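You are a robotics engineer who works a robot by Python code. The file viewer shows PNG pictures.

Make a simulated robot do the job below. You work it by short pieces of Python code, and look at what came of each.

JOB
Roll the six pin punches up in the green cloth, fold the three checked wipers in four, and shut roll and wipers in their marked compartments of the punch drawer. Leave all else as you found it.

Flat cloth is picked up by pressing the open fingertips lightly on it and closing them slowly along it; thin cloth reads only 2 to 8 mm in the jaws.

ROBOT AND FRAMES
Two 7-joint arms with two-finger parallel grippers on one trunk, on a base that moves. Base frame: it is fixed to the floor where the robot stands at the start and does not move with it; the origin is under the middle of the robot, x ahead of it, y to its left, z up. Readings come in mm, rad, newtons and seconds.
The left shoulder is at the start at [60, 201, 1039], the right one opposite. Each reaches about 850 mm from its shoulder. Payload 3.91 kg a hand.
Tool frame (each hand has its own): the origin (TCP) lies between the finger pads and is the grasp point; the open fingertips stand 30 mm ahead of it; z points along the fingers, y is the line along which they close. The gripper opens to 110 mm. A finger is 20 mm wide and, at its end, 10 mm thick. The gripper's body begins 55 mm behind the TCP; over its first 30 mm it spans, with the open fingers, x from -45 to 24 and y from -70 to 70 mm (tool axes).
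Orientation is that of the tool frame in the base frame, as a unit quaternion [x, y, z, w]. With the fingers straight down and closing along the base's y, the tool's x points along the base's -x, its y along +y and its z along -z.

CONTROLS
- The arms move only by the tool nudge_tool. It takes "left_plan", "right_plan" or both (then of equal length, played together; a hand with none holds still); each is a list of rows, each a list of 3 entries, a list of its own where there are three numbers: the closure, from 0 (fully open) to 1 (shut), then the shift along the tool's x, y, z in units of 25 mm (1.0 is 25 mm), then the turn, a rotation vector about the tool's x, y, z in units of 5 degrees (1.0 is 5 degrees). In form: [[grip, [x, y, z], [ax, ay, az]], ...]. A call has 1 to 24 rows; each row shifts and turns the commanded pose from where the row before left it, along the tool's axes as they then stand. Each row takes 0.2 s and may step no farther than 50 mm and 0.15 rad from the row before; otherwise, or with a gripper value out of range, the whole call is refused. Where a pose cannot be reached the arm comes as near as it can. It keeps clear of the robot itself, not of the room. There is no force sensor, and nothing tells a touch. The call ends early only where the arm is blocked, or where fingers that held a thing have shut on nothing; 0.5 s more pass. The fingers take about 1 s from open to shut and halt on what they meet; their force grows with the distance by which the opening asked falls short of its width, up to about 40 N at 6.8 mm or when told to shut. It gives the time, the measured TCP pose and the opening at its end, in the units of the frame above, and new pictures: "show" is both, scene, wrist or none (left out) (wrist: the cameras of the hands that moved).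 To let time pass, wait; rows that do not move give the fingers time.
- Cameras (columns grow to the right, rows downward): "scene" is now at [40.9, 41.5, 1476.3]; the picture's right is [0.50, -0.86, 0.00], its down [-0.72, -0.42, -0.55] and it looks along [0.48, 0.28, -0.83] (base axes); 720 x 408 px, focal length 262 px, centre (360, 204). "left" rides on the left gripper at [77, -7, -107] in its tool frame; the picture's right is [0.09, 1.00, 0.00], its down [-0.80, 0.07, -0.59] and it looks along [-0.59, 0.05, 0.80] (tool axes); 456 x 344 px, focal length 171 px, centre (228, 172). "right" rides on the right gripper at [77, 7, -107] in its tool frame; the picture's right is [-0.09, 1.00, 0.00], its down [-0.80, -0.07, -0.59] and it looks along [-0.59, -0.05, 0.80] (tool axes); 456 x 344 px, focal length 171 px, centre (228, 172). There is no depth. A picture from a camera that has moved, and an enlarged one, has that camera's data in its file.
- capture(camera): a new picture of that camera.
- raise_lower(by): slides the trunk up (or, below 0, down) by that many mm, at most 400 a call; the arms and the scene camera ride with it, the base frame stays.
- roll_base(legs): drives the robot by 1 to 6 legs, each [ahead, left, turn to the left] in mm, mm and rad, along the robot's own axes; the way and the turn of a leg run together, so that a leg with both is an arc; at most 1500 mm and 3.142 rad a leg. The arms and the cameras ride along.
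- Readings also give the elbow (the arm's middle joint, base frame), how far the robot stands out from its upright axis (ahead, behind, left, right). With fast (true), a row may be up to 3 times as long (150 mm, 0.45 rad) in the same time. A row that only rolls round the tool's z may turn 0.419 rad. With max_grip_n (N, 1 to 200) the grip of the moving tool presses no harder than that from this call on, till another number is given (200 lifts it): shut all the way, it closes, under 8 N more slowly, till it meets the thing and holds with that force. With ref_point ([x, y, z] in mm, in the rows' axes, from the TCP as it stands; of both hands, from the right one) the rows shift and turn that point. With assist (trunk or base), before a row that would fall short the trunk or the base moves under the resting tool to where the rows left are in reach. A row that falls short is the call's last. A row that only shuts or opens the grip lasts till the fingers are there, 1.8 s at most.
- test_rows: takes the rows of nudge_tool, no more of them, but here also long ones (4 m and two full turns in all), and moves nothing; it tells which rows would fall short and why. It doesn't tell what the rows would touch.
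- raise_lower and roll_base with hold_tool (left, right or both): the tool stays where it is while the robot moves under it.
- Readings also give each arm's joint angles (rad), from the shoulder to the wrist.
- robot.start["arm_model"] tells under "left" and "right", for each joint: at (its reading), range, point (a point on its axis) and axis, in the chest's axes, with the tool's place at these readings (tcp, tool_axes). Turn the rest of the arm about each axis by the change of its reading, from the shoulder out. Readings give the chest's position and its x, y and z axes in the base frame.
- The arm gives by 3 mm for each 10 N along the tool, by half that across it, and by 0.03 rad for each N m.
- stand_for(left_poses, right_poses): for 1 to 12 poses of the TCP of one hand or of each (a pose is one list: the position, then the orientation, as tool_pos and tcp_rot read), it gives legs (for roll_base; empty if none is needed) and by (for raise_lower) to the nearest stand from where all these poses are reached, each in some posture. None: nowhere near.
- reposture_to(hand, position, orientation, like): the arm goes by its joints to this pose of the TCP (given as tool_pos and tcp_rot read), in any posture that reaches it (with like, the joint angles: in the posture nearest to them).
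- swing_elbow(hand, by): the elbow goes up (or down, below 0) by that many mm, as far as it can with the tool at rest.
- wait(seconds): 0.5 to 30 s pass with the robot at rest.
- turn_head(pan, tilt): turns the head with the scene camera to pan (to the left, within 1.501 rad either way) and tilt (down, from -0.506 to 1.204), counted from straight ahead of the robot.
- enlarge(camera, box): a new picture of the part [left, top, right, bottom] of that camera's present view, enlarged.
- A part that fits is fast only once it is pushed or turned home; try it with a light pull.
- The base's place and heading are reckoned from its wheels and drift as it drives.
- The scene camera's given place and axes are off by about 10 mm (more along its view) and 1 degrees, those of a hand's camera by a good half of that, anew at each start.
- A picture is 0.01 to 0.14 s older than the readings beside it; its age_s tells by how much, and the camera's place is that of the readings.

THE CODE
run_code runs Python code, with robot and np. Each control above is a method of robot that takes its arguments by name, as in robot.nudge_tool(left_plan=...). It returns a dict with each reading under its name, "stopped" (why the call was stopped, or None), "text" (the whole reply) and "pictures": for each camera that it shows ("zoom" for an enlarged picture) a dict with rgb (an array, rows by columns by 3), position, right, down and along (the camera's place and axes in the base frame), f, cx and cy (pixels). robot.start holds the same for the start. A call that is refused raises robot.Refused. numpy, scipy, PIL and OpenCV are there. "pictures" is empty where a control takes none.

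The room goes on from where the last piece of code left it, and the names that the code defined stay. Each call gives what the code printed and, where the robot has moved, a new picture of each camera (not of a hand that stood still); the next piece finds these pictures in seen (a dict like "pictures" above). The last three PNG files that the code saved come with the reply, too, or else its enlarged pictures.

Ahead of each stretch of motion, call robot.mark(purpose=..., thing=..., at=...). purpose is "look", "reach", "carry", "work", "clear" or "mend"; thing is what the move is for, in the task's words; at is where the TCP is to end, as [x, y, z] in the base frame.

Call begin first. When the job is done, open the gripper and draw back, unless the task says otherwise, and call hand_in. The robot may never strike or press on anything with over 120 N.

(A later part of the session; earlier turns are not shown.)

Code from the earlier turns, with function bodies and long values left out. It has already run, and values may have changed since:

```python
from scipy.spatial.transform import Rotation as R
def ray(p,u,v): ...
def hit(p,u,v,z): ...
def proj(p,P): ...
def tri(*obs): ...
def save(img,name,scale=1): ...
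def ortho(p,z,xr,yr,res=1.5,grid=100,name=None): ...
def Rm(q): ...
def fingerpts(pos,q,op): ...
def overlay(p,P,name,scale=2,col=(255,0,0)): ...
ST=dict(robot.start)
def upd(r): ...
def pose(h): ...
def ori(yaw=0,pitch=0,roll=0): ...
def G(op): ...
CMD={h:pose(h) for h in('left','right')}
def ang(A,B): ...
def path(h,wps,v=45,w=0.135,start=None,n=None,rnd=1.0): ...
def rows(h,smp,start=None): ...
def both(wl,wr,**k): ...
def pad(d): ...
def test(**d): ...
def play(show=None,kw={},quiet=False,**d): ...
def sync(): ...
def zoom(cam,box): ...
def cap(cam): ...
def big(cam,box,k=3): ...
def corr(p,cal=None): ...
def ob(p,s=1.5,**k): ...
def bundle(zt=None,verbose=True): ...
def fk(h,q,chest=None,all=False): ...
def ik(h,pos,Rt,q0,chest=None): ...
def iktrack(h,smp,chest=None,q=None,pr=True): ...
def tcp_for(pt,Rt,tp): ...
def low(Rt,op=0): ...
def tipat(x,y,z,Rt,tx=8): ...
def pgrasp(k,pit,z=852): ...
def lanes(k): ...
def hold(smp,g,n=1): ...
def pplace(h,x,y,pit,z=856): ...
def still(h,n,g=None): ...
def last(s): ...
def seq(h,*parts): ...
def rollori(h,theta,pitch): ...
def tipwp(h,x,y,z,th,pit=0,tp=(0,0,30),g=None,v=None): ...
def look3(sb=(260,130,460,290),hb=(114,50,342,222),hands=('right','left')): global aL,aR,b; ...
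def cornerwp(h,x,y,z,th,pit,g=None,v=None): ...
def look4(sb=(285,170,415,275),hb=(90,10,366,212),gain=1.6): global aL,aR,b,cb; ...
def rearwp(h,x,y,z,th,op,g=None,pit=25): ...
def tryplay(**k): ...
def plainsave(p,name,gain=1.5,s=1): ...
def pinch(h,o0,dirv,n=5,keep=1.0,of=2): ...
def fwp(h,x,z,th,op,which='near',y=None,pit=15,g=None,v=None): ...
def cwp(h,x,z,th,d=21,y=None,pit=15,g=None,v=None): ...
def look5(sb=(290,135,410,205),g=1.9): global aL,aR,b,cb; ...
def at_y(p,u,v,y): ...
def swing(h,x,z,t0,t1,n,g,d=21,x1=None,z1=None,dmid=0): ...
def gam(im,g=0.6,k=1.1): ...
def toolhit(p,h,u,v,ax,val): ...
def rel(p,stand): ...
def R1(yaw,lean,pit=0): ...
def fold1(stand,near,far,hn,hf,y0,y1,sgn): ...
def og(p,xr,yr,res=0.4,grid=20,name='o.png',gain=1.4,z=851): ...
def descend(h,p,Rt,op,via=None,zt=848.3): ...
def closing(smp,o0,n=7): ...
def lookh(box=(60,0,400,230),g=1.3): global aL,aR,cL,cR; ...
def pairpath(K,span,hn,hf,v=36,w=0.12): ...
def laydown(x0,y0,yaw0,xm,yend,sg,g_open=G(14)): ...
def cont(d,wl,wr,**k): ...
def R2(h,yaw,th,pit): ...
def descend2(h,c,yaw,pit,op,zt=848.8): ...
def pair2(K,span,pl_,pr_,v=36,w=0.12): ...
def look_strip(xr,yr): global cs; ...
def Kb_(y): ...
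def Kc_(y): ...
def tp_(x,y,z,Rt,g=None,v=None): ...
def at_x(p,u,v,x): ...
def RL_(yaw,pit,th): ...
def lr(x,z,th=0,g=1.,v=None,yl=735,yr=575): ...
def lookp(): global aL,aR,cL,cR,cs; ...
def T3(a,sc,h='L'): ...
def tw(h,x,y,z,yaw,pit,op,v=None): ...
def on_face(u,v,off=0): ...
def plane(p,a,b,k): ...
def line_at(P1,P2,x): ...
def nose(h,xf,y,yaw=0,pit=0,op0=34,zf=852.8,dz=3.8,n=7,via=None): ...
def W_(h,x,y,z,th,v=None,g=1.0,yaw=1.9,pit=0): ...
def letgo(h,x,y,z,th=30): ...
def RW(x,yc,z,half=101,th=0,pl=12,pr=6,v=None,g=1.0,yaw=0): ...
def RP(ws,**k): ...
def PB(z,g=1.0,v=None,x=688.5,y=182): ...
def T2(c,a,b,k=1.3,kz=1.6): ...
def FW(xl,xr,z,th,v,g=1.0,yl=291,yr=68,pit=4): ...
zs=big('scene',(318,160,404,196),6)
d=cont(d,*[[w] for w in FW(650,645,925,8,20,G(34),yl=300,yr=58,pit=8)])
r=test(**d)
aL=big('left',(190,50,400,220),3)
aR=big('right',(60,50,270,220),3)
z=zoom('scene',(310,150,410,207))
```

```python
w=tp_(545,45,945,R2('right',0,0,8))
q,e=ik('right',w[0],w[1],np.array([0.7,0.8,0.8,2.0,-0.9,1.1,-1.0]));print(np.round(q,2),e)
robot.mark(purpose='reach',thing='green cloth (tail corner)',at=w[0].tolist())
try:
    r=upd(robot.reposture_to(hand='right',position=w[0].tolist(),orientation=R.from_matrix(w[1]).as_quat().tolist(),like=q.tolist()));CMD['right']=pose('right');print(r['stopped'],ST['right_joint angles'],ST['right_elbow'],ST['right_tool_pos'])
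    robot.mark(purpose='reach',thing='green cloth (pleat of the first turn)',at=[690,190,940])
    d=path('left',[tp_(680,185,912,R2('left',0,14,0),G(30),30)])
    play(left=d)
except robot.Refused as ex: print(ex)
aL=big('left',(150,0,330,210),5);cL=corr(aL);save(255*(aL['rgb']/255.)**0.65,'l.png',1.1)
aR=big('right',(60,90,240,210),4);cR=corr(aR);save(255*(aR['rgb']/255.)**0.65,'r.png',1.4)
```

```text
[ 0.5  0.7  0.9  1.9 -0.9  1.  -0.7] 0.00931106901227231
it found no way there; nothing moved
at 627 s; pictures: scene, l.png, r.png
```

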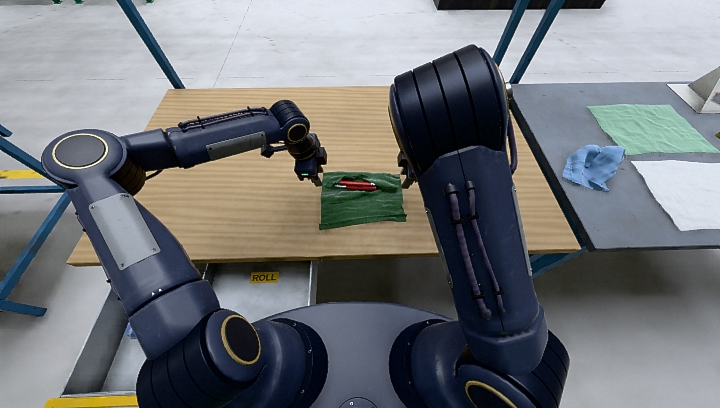

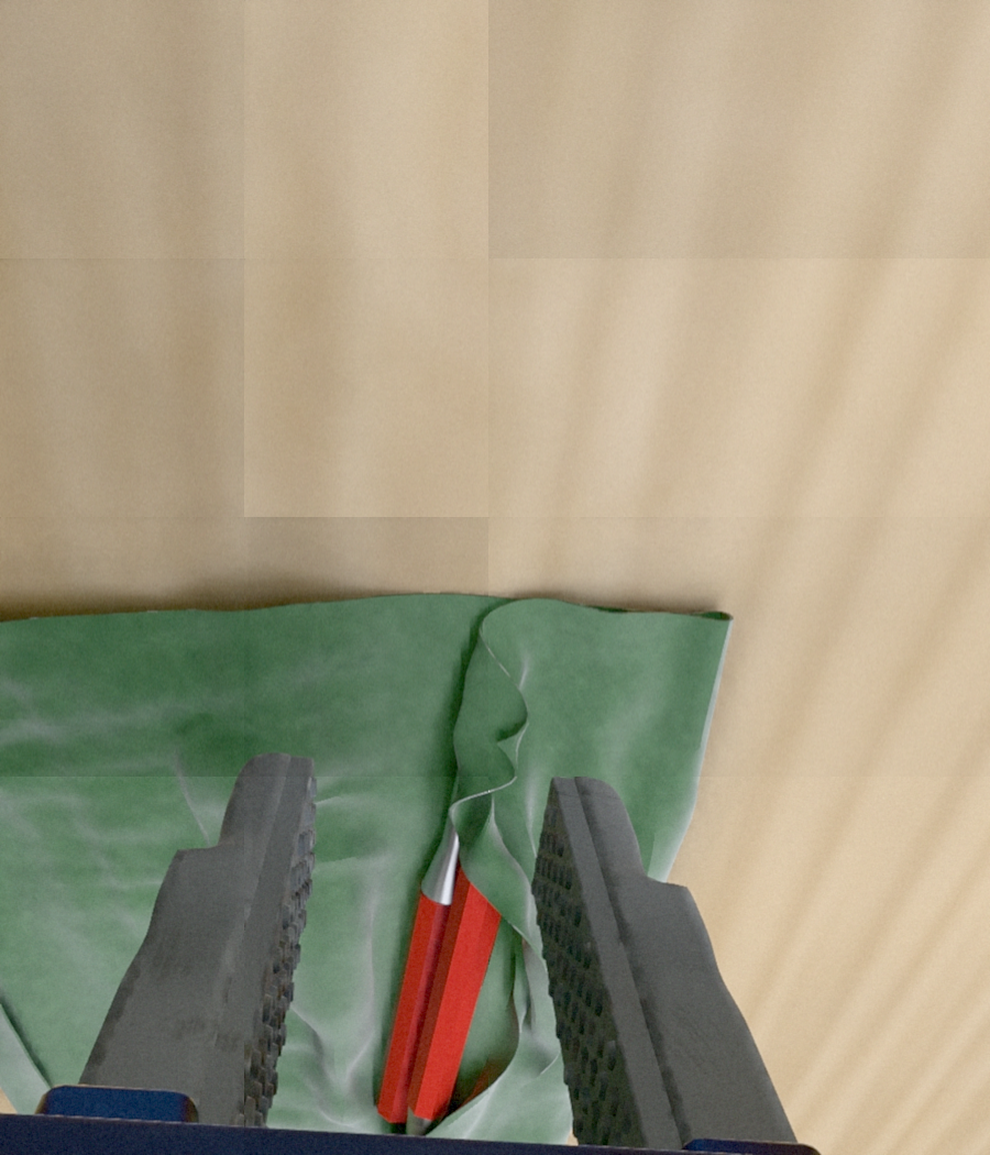

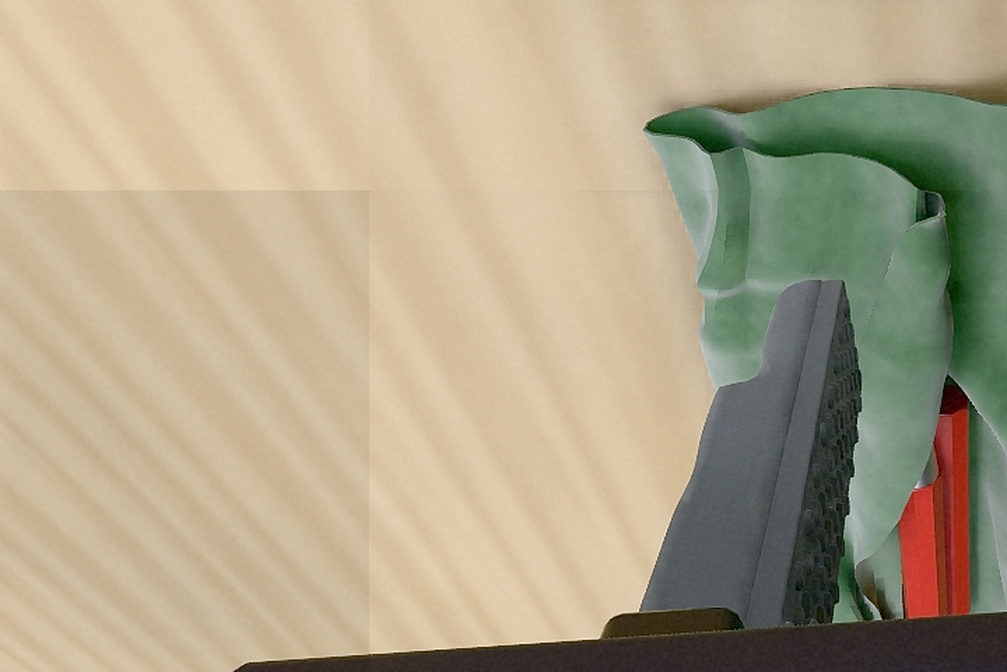

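```python
q0=np.array(ST['right_joint angles']);pR=pose('right')[0]
for tgt,th,pit in[((545,45,945),0,8),((560,20,990),10,8),((600,-20,1000),20,8),((600,0,1040),10,8),((620,20,960),25,8),((560,20,960),25,8)]:
  for seed in([0.7,0.8,0.8,2.0,-0.9,1.1,-1.0],[0.2,0.8,0.4,1.9,-1.5,0.6,-0.2]):
    w=tp_(*tgt,R2('right',0,th,pit));q,e=ik('right',w[0],w[1],np.array(seed))
    P=np.array([fk('right',q0+(q-q0)*s)[0] for s in np.linspace(0,1,21)])
    u=(w[0]-pR)/np.linalg.norm(w[0]-pR);dev=np.linalg.norm((P-pR)-np.outer((P-pR)@u,u),axis=1).max()
    print(tgt,th,np.round(q,2).tolist(),'minz %.0f dev %.0f ymax %.0f'%(P[:,2].min(),dev,P[:,1].max()))
```

```text
(545, 45, 945) 0 [0.52, 0.71, 0.86, 1.95, -0.92, 0.98, -0.71] minz 900 dev 50 ymax 83
(545, 45, 945) 0 [0.48, 0.68, 0.8, 1.95, -0.88, 0.95, -0.74] minz 907 dev 42 ymax 81
(560, 20, 990) 10 [0.64, 0.53, 0.95, 2.01, -0.91, 0.89, -0.77] minz 921 dev 19 ymax 80
(560, 20, 990) 10 [0.57, 0.49, 0.86, 2.01, -0.85, 0.85, -0.82] minz 928 dev 27 ymax 78
(600, -20, 1000) 20 [0.76, 0.48, 0.95, 2.0, -1.0, 0.73, -0.86] minz 922 dev 47 ymax 72
(600, -20, 1000) 20 [0.69, 0.44, 0.85, 2.0, -0.93, 0.69, -0.9] minz 929 dev 52 ymax 70
(600, 0, 1040) 10 [0.65, 0.53, 1.0, 1.81, -0.81, 1.06, -0.94] minz 934 dev 81 ymax 81
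(600, 0, 1040) 10 [0.6, 0.49, 0.92, 1.81, -0.76, 1.03, -0.97] minz 939 dev 86 ymax 79
(620, 20, 960) 25 [0.62, 0.65, 0.87, 2.04, -1.42, 0.68, -0.46] minz 897 dev 35 ymax 83
(620, 20, 960) 25 [0.41, 0.54, 0.58, 2.04, -1.27, 0.51, -0.53] minz 922 dev 16 ymax 75
(560, 20, 960) 25 [0.74, 0.56, 0.98, 2.25, -1.51, 0.66, -0.29] minz 892 dev 71 ymax 82
(560, 20, 960) 25 [0.36, 0.4, 0.5, 2.25, -1.36, 0.4, -0.36] minz 927 dev 31 ymax 70
at 627 s; pictures: none, as the robot has not moved
```

```python
w=tp_(560,20,985,R2('right',0,8,8))
q,e=ik('right',w[0],w[1],np.array([0.7,0.8,0.8,2.0,-0.9,1.1,-1.0]))
robot.mark(purpose='reach',thing='green cloth (tail corner)',at=w[0].tolist())
try:
    r=upd(robot.reposture_to(hand='right',position=w[0].tolist(),orientation=R.from_matrix(w[1]).as_quat().tolist(),like=q.tolist()));CMD['right']=pose('right');print(r['stopped'],ST['right_joint angles'],ST['right_elbow'],ST['right_tool_pos'])
    robot.mark(purpose='reach',thing='green cloth (pleat of the first turn)',at=[690,190,940])
    d=path('left',[tp_(672,175,912,R2('left',0,20,0),G(40),30)])
    play(left=d)
except robot.Refused as ex: print(ex)
aL=big('left',(180,0,340,210),5);cL=corr(aL);save(255*(aL['rgb']/255.)**0.65,'l.png',1.1)
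aR=big('right',(40,100,220,210),4);cR=corr(aR);save(255*(aR['rgb']/255.)**0.65,'r.png',1.4)
```

```text
None [0.607, 0.536, 0.904, 1.993, -0.873, 0.901, -0.805] [326.0, -208.0, 1358.0] [555.5, 15.9, 1014.3]
left t 633.4 at [661.4 175.8 940.6] err [-0.3  0.8  0.4] ang 0.2 open 39.0
at 633 s; pictures: scene, right, left, l.png, r.png
```

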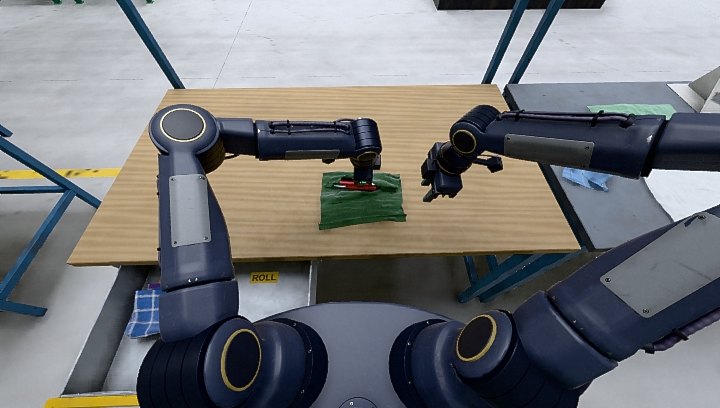

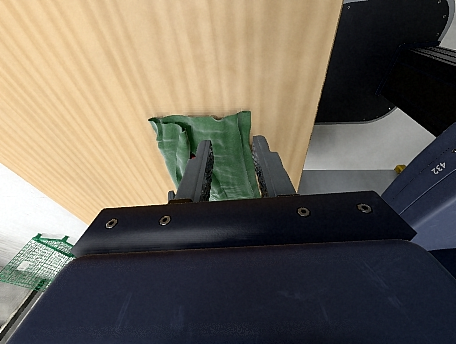

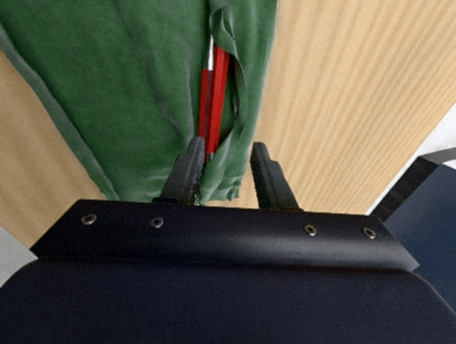

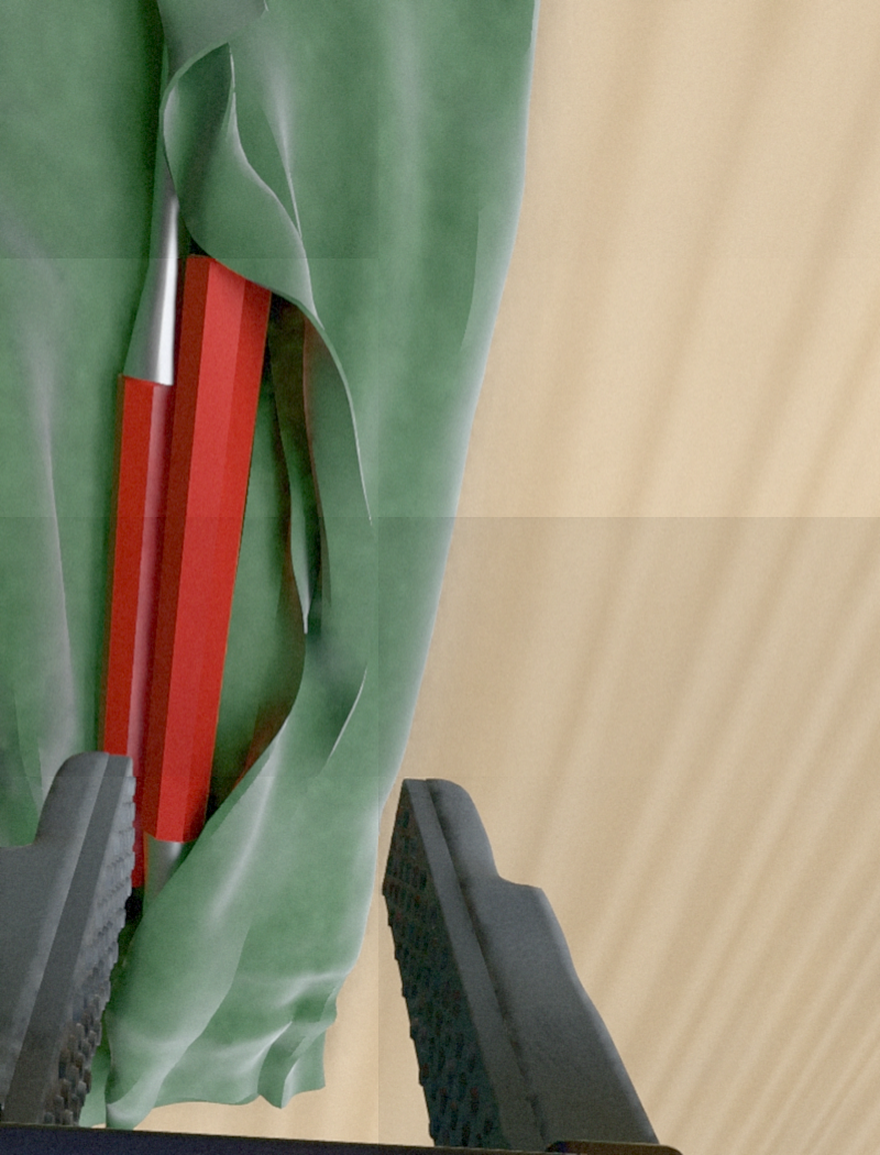

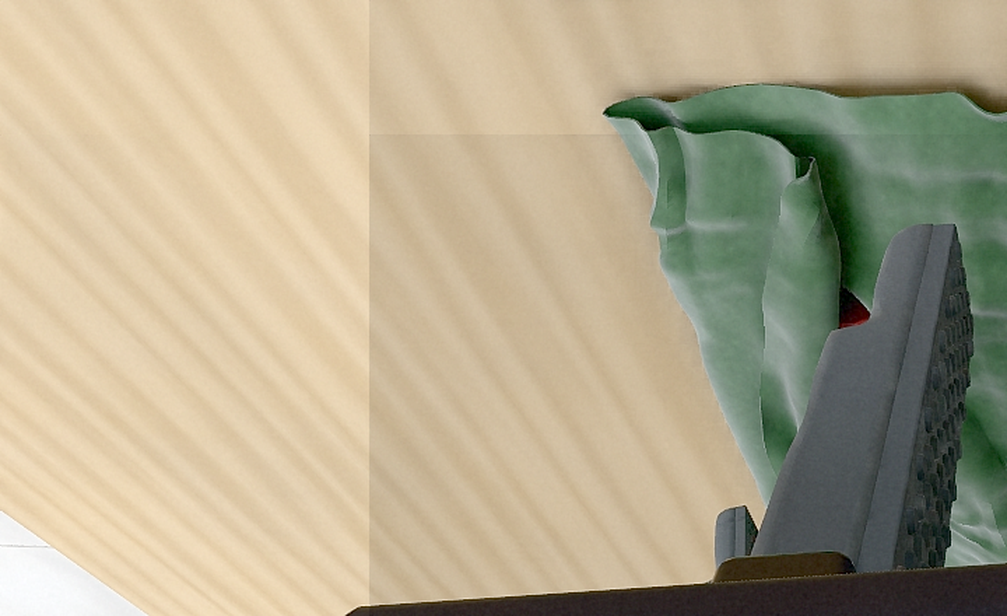

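```python
cz=corr(z)
for a,b in[((322,325),(368,322)),((350,395),(395,300)),((372,525),(442,287)),((365,680),(582,277)),((330,760),(655,298)),((305,632),(540,317)),((190,258),(352,385)),((150,832),(698,405))]:
    print(a,T2(cL,a,b,k=1.1))
```

```text
(322, 325) ([690.0, 240.8, 874.8], [1.3, 1.3])
(350, 395) ([691.7, 232.9, 883.0], [1.6, 1.6])
(372, 525) ([690.2, 218.6, 894.2], [4.0, 4.0])
(365, 680) ([707.3, 183.2, 873.2], [0.5, 0.5])
(330, 760) ([706.1, 162.9, 865.4], [0.4, 0.4])
(305, 632) ([691.9, 194.3, 875.6], [1.1, 1.1])
(190, 258) ([670.7, 245.9, 871.0], [0.2, 0.2])
(150, 832) ([666.4, 151.8, 868.9], [0.1, 0.1])
at 633 s; pictures: none, as the robot has not moved
```

```python
robot.mark(purpose='reach',thing='green cloth (pleat of the first turn)',at=[697,212,907])
d=path('left',[tw('left',696,212,897,0,0,28,20),tw('left',697,212,876.5,0,0,28,8)])
d=closing(d,28,3)
r=test(left=d)
if 'every row' in r['text']: play(left=d)
aL=big('left',(150,0,310,200),4);cL=corr(aL);save(255*(aL['rgb']/255.)**0.65,'l.png',1.2)
z=zoom('scene',(310,150,410,207)); plainsave(z,'z.png',1.4,1.6)
```

```text
11 rows; every row is in reach
left t 641.4 at [697.7 212.6 906.1] err [ 0.7  0.6 -0.4] ang 0.2 open 1.8
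at 641 s; pictures: scene, left, l.png, z.png
```

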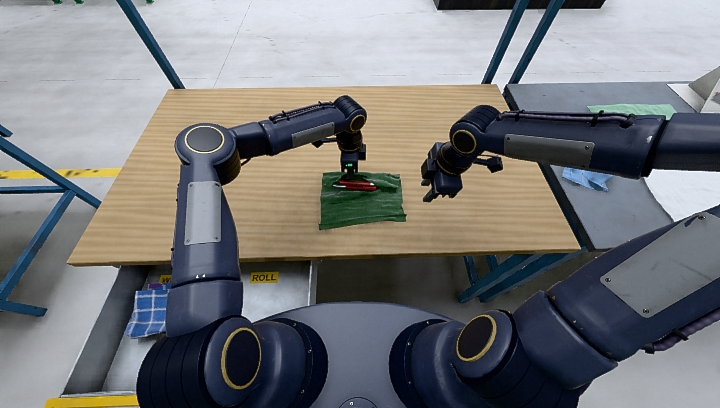

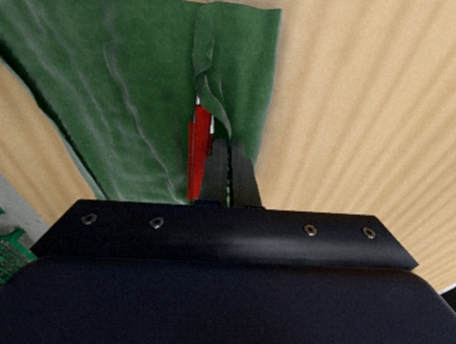

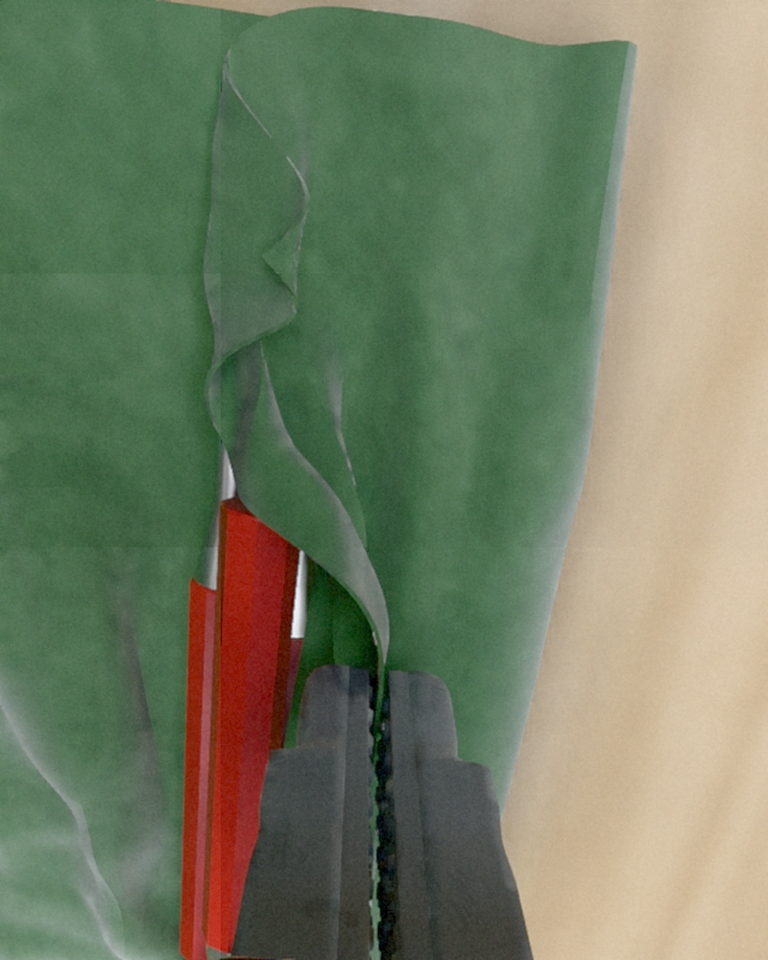

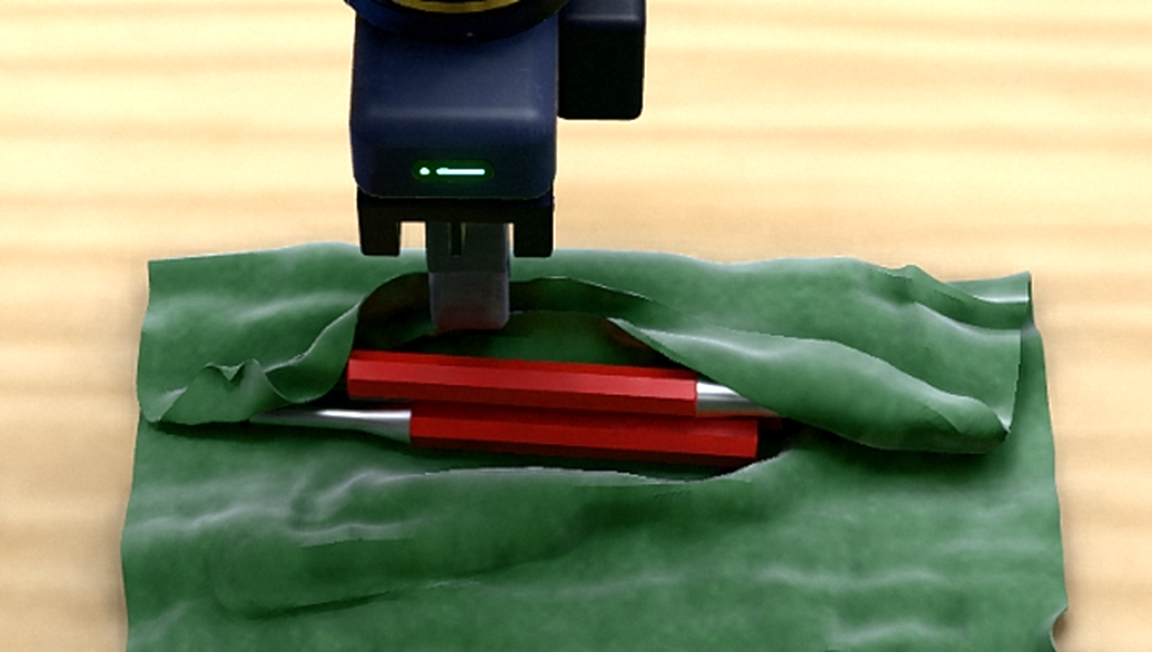

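```python
robot.mark(purpose='work',thing='green cloth (first turn over the punches)',at=[640,205,895])
d=path('left',[W_('left',690,211,887,8,8,yaw=0),W_('left',668,207,886,20,8,yaw=0),W_('left',653,204,874,30,6,yaw=0)],rnd=2)
tryplay(left=d)
aL=big('left',(150,0,330,200),4);cL=corr(aL);save(255*(aL['rgb']/255.)**0.65,'l.png',1.2)
z=zoom('scene',(310,150,410,207)); plainsave(z,'z.png',1.4,1.6)
aR=big('right',(110,100,250,210),5);cR=corr(aR);save(255*(aR['rgb']/255.)**0.65,'r.png',1.4)
```

```text
left t 644.1 at [638.5 204.7 899.6] err [ 0.5  0.7 -0.4] ang 0.2 open 1.8
at 644 s; pictures: scene, left, l.png, z.png, r.png
```

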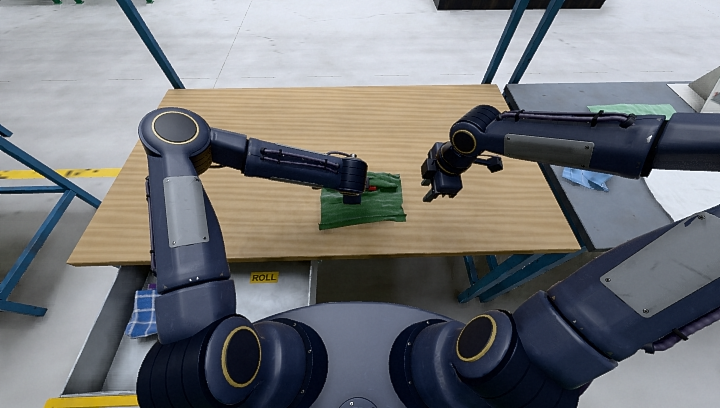

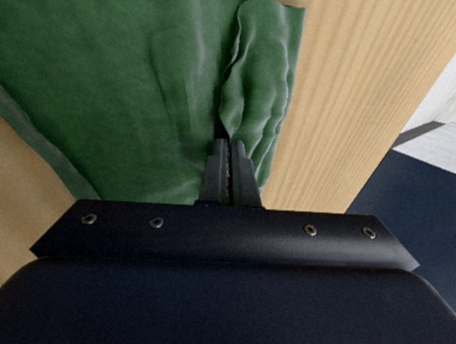

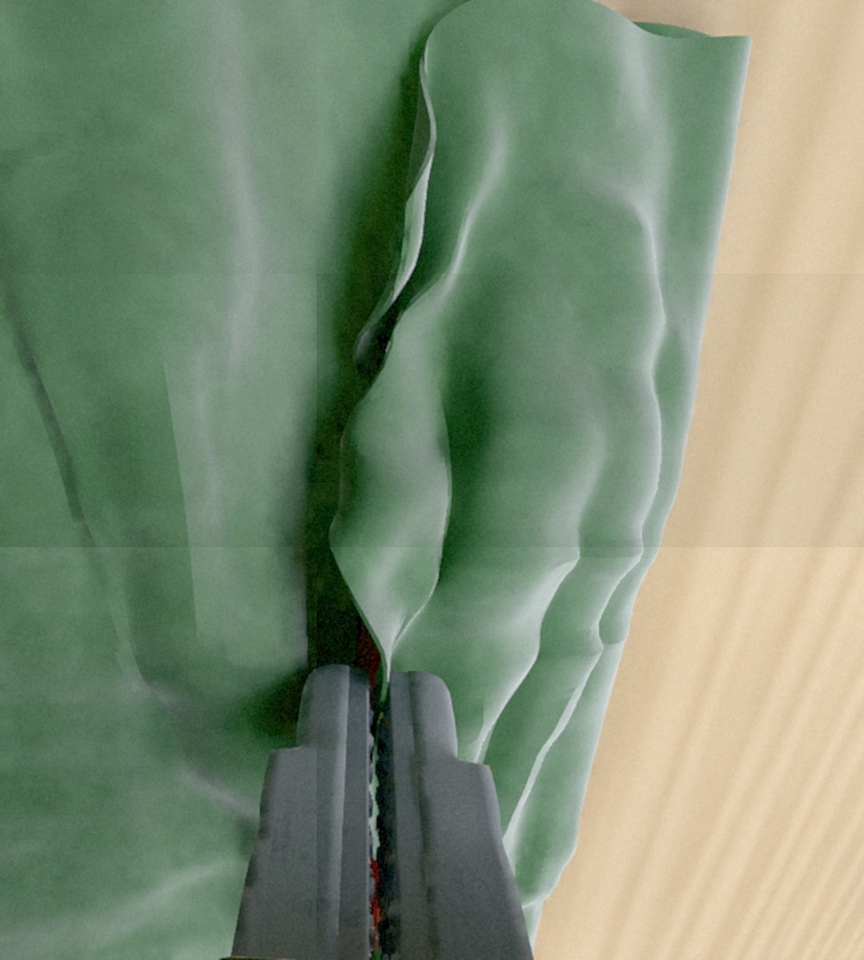

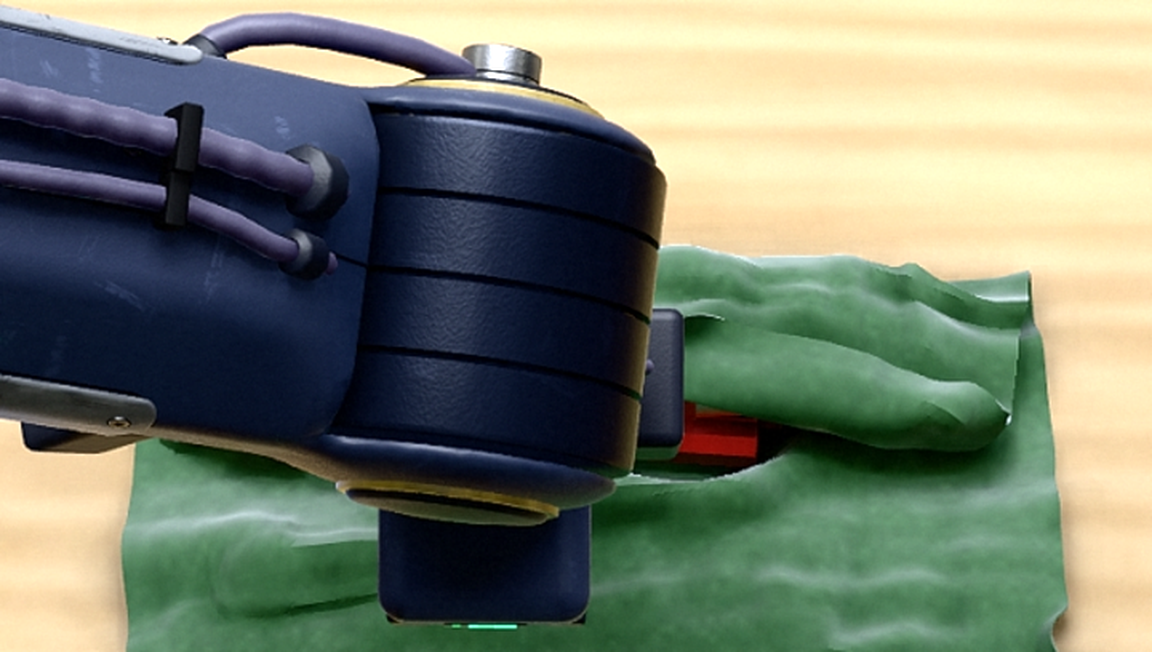

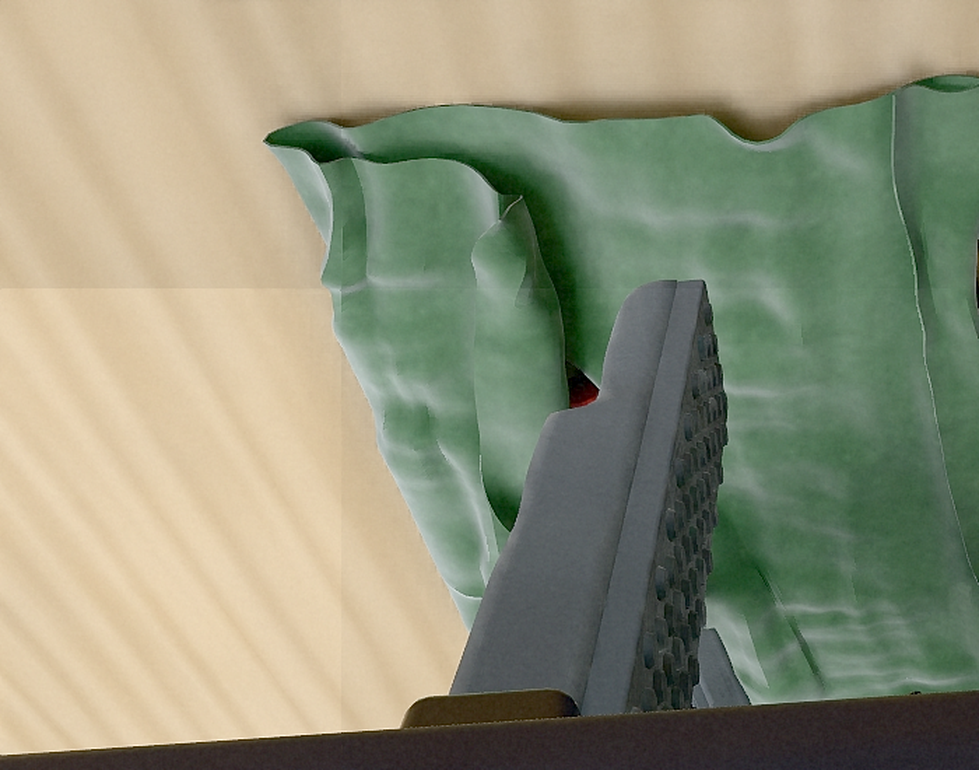

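```python
d=path('left',[W_('left',638,202,864,32,5,yaw=0)])
tryplay(left=d)
aL=big('left',(150,0,330,200),3);save(255*(aL['rgb']/255.)**0.65,'l.png',1.4)
d=path('left',[W_('left',644,202,861,32,4,yaw=0)])
d=hold(d,G(14),2)
d+=path('left',[W_('left',626,202,876,30,8,G(14),yaw=0)],start=d[-1])
robot.mark(purpose='clear',thing='green cloth',at=d[-1][0].tolist())
tryplay(left=d)
robot.mark(purpose='reach',thing='green cloth (tail corners)',at=[525,300,935])
d=both([tp_(590,250,915,R2('left',0,12,3),G(30),28),tp_(528,300,905,R2('left',0,0,5),G(36),28)],[tp_(550,58,905,R2('right',0,0,6),G(36),25)])
r=test(**d)
if 'every row' in r['text']: tryplay(**d)
aL=big('left',(160,40,456,220),3);aR=big('right',(0,40,296,220),3);cL=corr(aL);cR=corr(aR)
save((np.hstack([aL['rgb']*1.6,aR['rgb']*1.4])).clip(0,255),'a.png',0.9)
z=zoom('scene',(295,160,425,234)); plainsave(z,'z.png',1.4,1.6)
```

```text
left t 645.4 at [622.3 203.  889.4] err [ 0.2  1.  -0. ] ang 0.2 open 1.8
left t 647.8 at [611.1 202.7 901.2] err [ 0.1  0.7 -0.8] ang 0.4 open 13.8
7 rows; every row is in reach
left t 649.8 at [528.4 303.6 935.2] err [0.4 1.  0.3] ang 0.2 open 34.8
right t 649.8 at [549.9  54.5 935.1] err [-0.1 -0.4  0.3] ang 0.1 open 34.2
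at 650 s; pictures: scene, right, left, l.png, a.png, z.png
```

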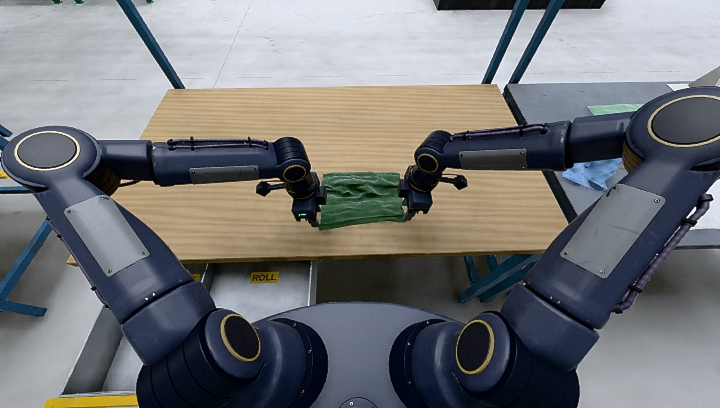

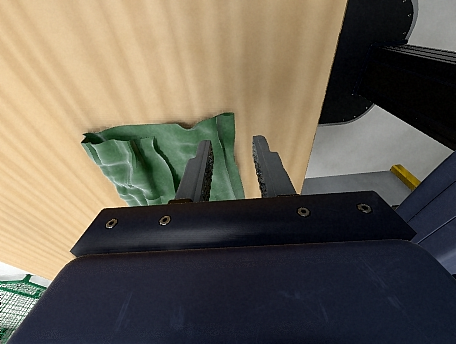

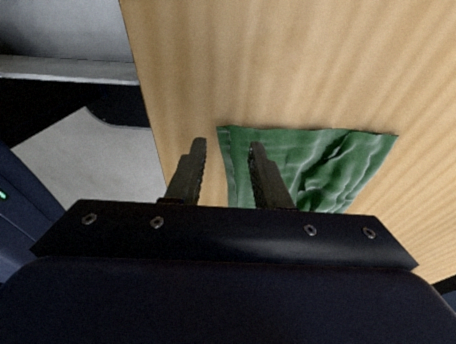

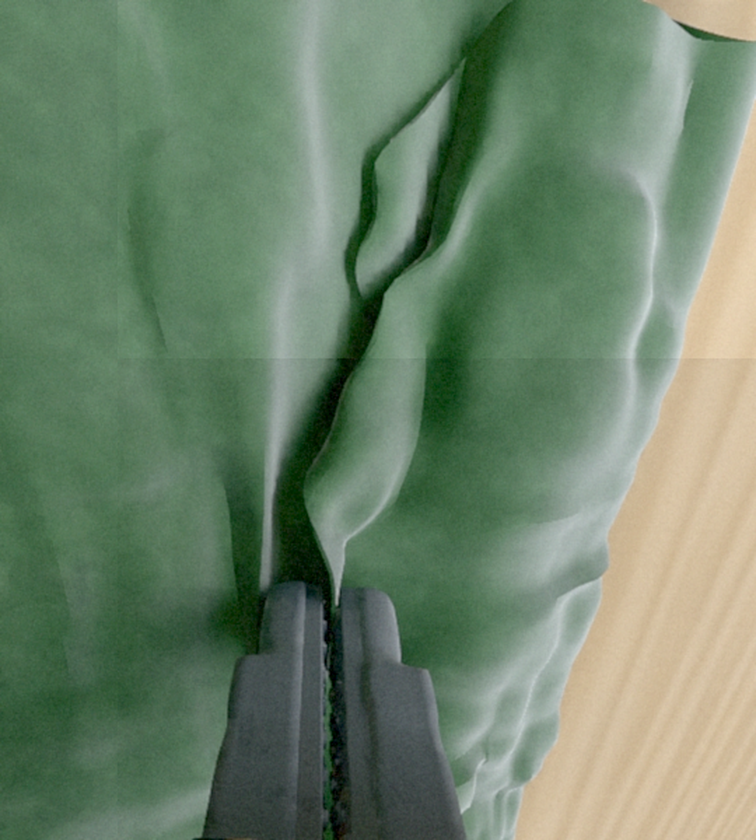

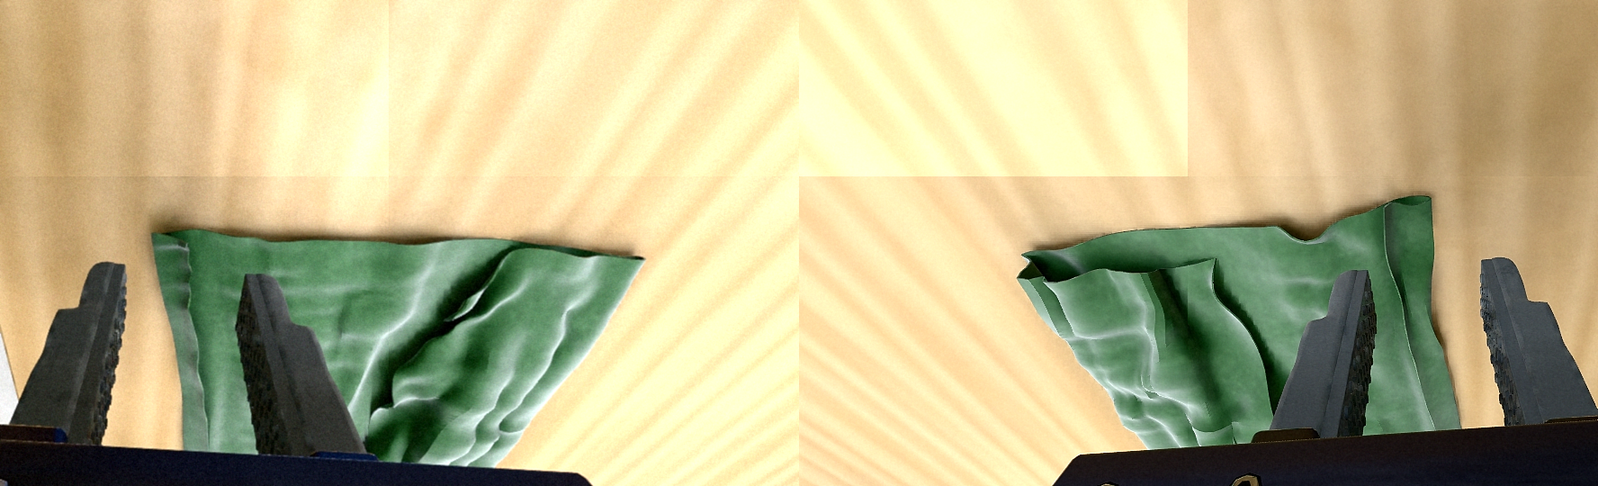

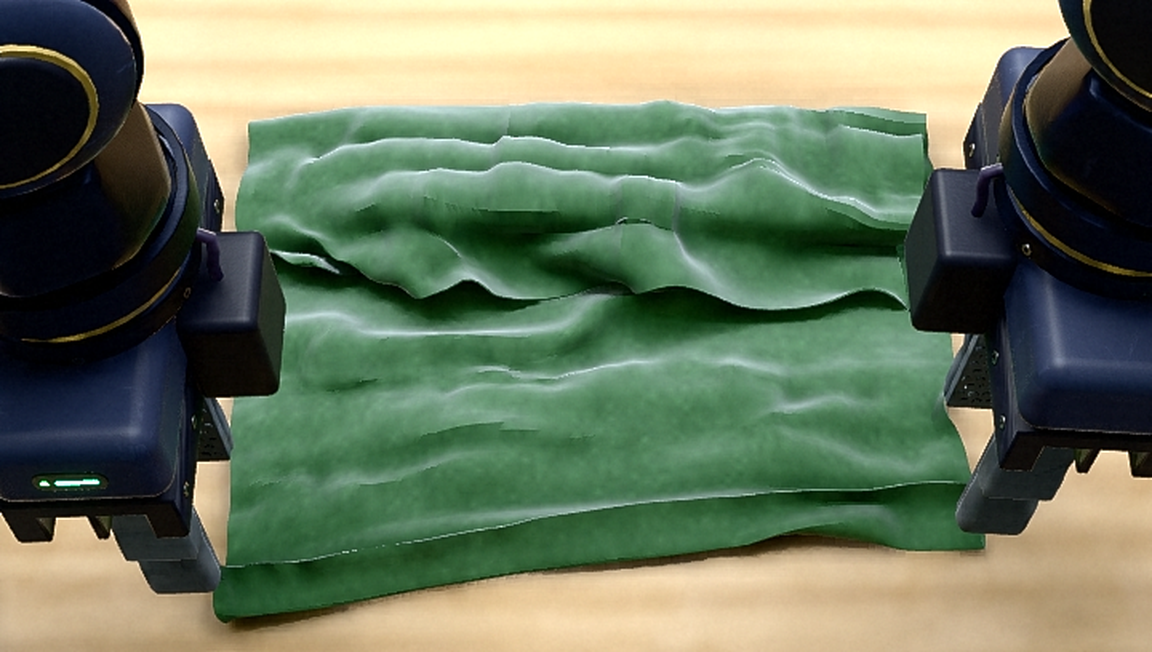

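```python
cz=corr(z)
zl=zoom('left',(200,112,260,157));plainsave(zl,'l.png',1.7,1.8);czl=corr(zl)
zr=zoom('right',(195,100,255,145));plainsave(zr,'r.png',1.5,1.8);czr=corr(zr)
print('L edge',T2(cL,(188,243),(219,566),k=0.9),'L fold',T2(cL,(152,233),(216,612),k=0.9))
print('R edge',T2(cR,(586,206),(975,484),k=0.9),'R fold',T2(cR,(632,197),(984,548),k=0.9))
for zz in(855,860,865): print(zz,hit(cL,190/.9,300/.9,zz),hit(cz,280/1.6,565/1.6,zz),'|',hit(cR,590/.9,280/.9,zz),hit(cz,910/1.6,482/1.6,zz))
```

```text
L edge ([531.7, 299.3, 864.0], [0.2, 0.2]) L fold ([517.5, 299.7, 859.1], [0.3, 0.3])
R edge ([566.9, 50.5, 857.0], [1.0, 1.0]) R fold ([547.1, 49.6, 851.9], [0.8, 0.8])
855 [535.4 267.4 855. ] [537.1 280.8 855. ] | [569.2  85.5 855. ] [569.6  72.3 855. ]
860 [535.1 270.7 860. ] [534.4 280.1 860. ] | [568.7  82.3 860. ] [566.7  73.1 860. ]
865 [534.7 274.  865. ] [531.8 279.4 865. ] | [568.1  79.1 865. ] [563.8  74.  865. ]
at 650 s; pictures: l.png, r.png
```

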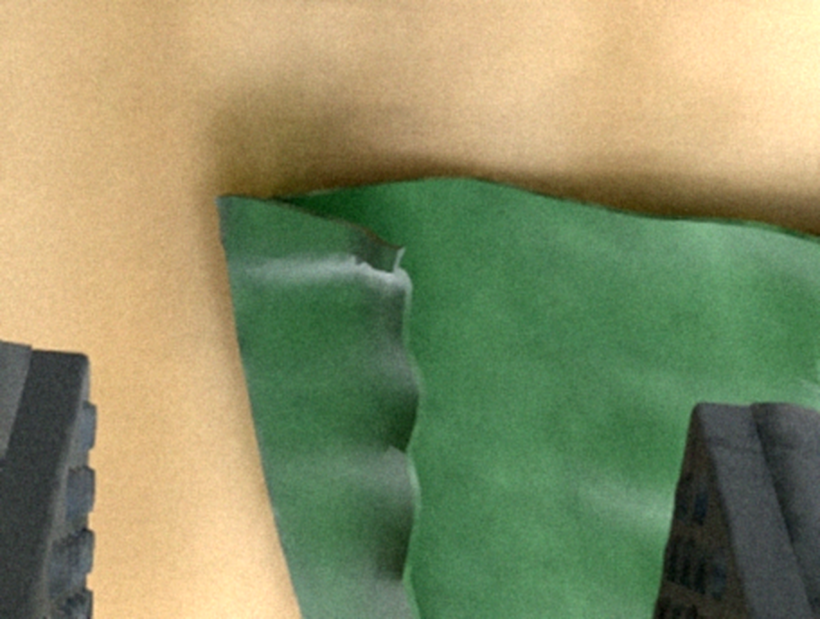

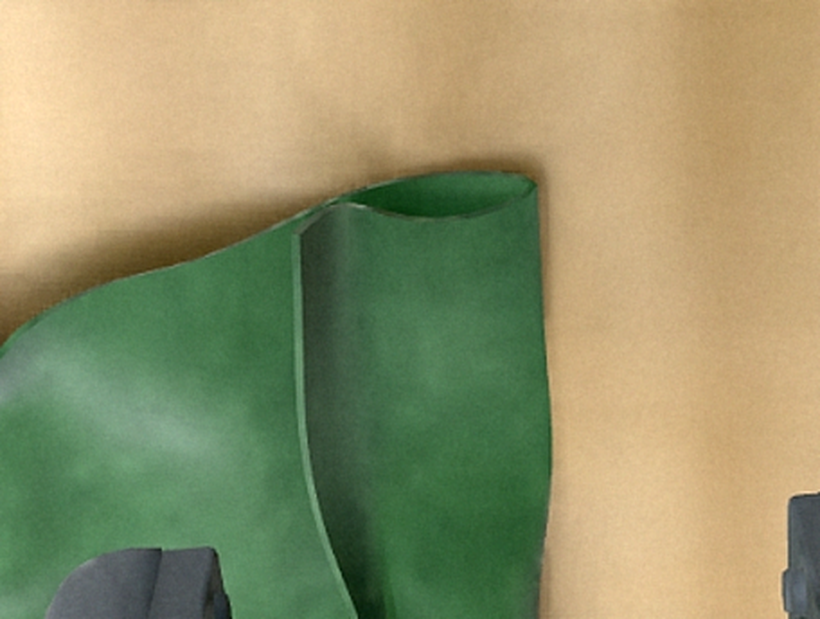

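```python
robot.mark(purpose='reach',thing='green cloth (tail corners)',at=[533,286,882])
wl=[tw('left',533,287,875,-5,2,24,20),tw('left',533,286,858,-5,2,24,10),tw('left',533,286,851.5,-5,2,24,5)]
wr=[tw('right',565,65,875,0,2,24,20),tw('right',565,66,858,0,2,24,10),tw('right',565,66,851.0,0,2,24,5)]
d=both(wl,wr)
d=dict(left=closing(d['left'],24,2),right=closing(d['right'],24,2))
r=test(**d)
if 'every row' in r['text']: play(**d)
zl=zoom('left',(190,105,270,165));zr=zoom('right',(190,105,270,165))
save((np.hstack([zl['rgb']*1.7,zr['rgb']*1.5])).clip(0,255),'a.png',1.6)
```

```text
9 rows; every row is in reach
left t 657.4 at [533.4 288.4 882.3] err [0.3 1.4 0.5] ang 0.3 open 2.0
right t 657.4 at [565.2  64.8 882.3] err [ 0.2 -0.2  1. ] ang 0.3 open 2.5
at 657 s; pictures: scene, right, left, a.png
```

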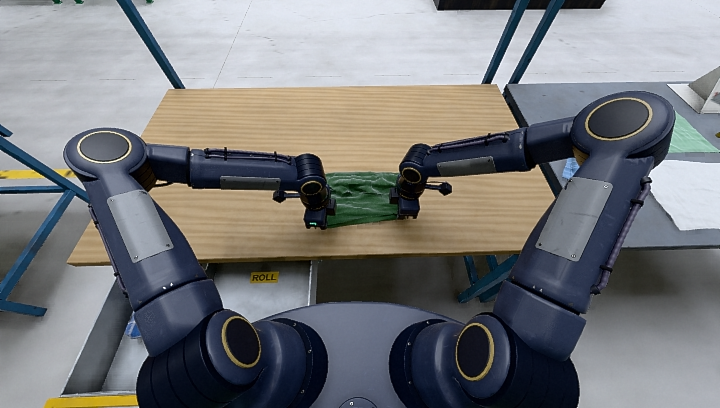

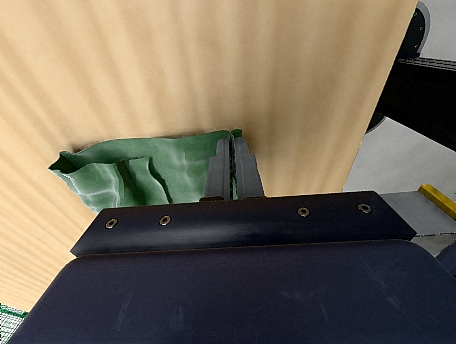

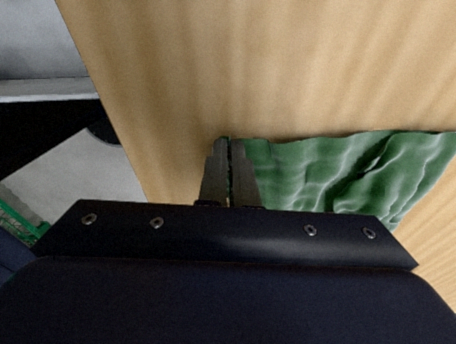

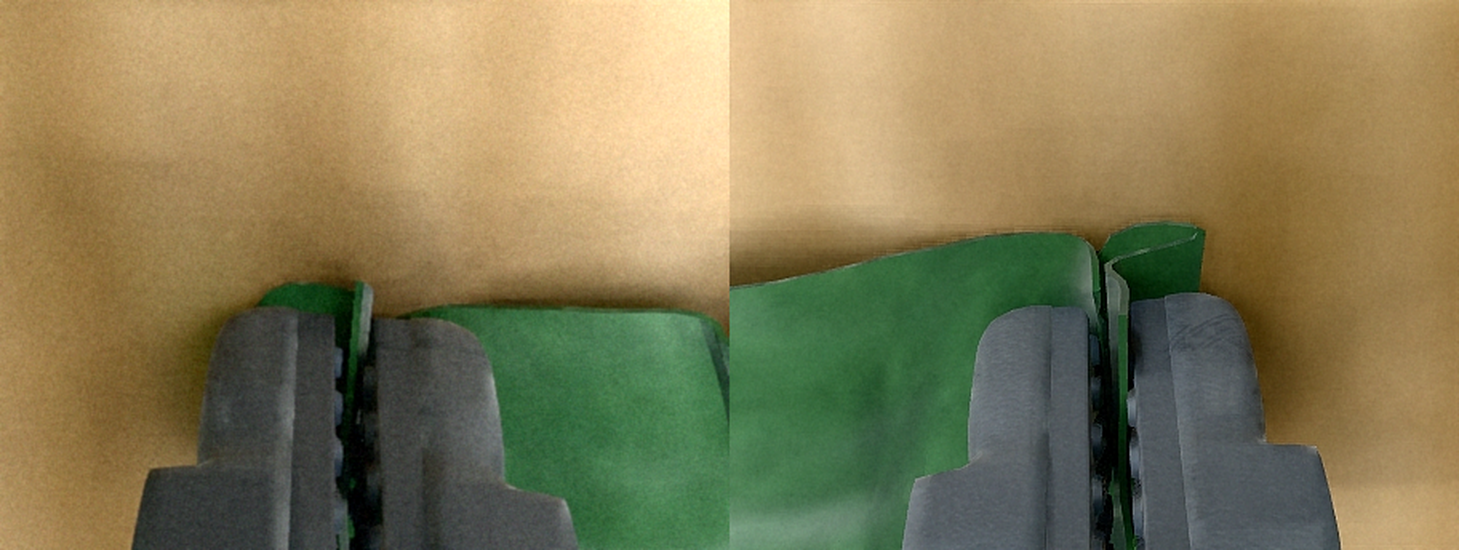

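```python
def FP(h,xf,y,z,op,yaw=0,pit=2,g=None,v=None):
    s=1 if h=='left' else -1;Rt=R2(h,yaw,0,pit)
    return (tcp_for((xf,y,z),Rt,(0,s*op/2,30)),Rt,G(op) if g is None else g)+((v,) if v else ())
robot.mark(purpose='work',thing='green cloth (open the doubled end)',at=[515,286,883])
L=[FP('left',534,286,853.5,10,-5,g=G(16)),FP('left',534,286,853.5,20,-5,g=G(26)),FP('left',533,286,853.3,26,-5)]+[FP('left',x,286,853.2,26,-5) for x in(529,525,521,517,515)]
Rr=[FP('right',566,66,853.5,10,g=G(16)),FP('right',566,66,853.5,20,g=G(26)),FP('right',565,66,853.3,26)]+[FP('right',x,66,853.0,26) for x in(560,555,550,545,542)]
tryplay(left=L,right=Rr)
zl=zoom('left',(180,100,280,175));zr=zoom('right',(180,100,280,175))
save((np.hstack([zl['rgb']*1.7,zr['rgb']*1.5])).clip(0,255),'a.png',1.6)
z=zoom('scene',(305,190,415,252)); plainsave(z,'z.png',1.4,1.6)
```

```text
left t 660.1 at [502.  289.7 882.8] err [-0.1  1.5 -0.4] ang 0.3 open 26.0
right t 660.1 at [528.8  64.5 882.9] err [-0.2 -0.5 -0.1] ang 0.2 open 26.5
at 660 s; pictures: scene, right, left, a.png, z.png
```

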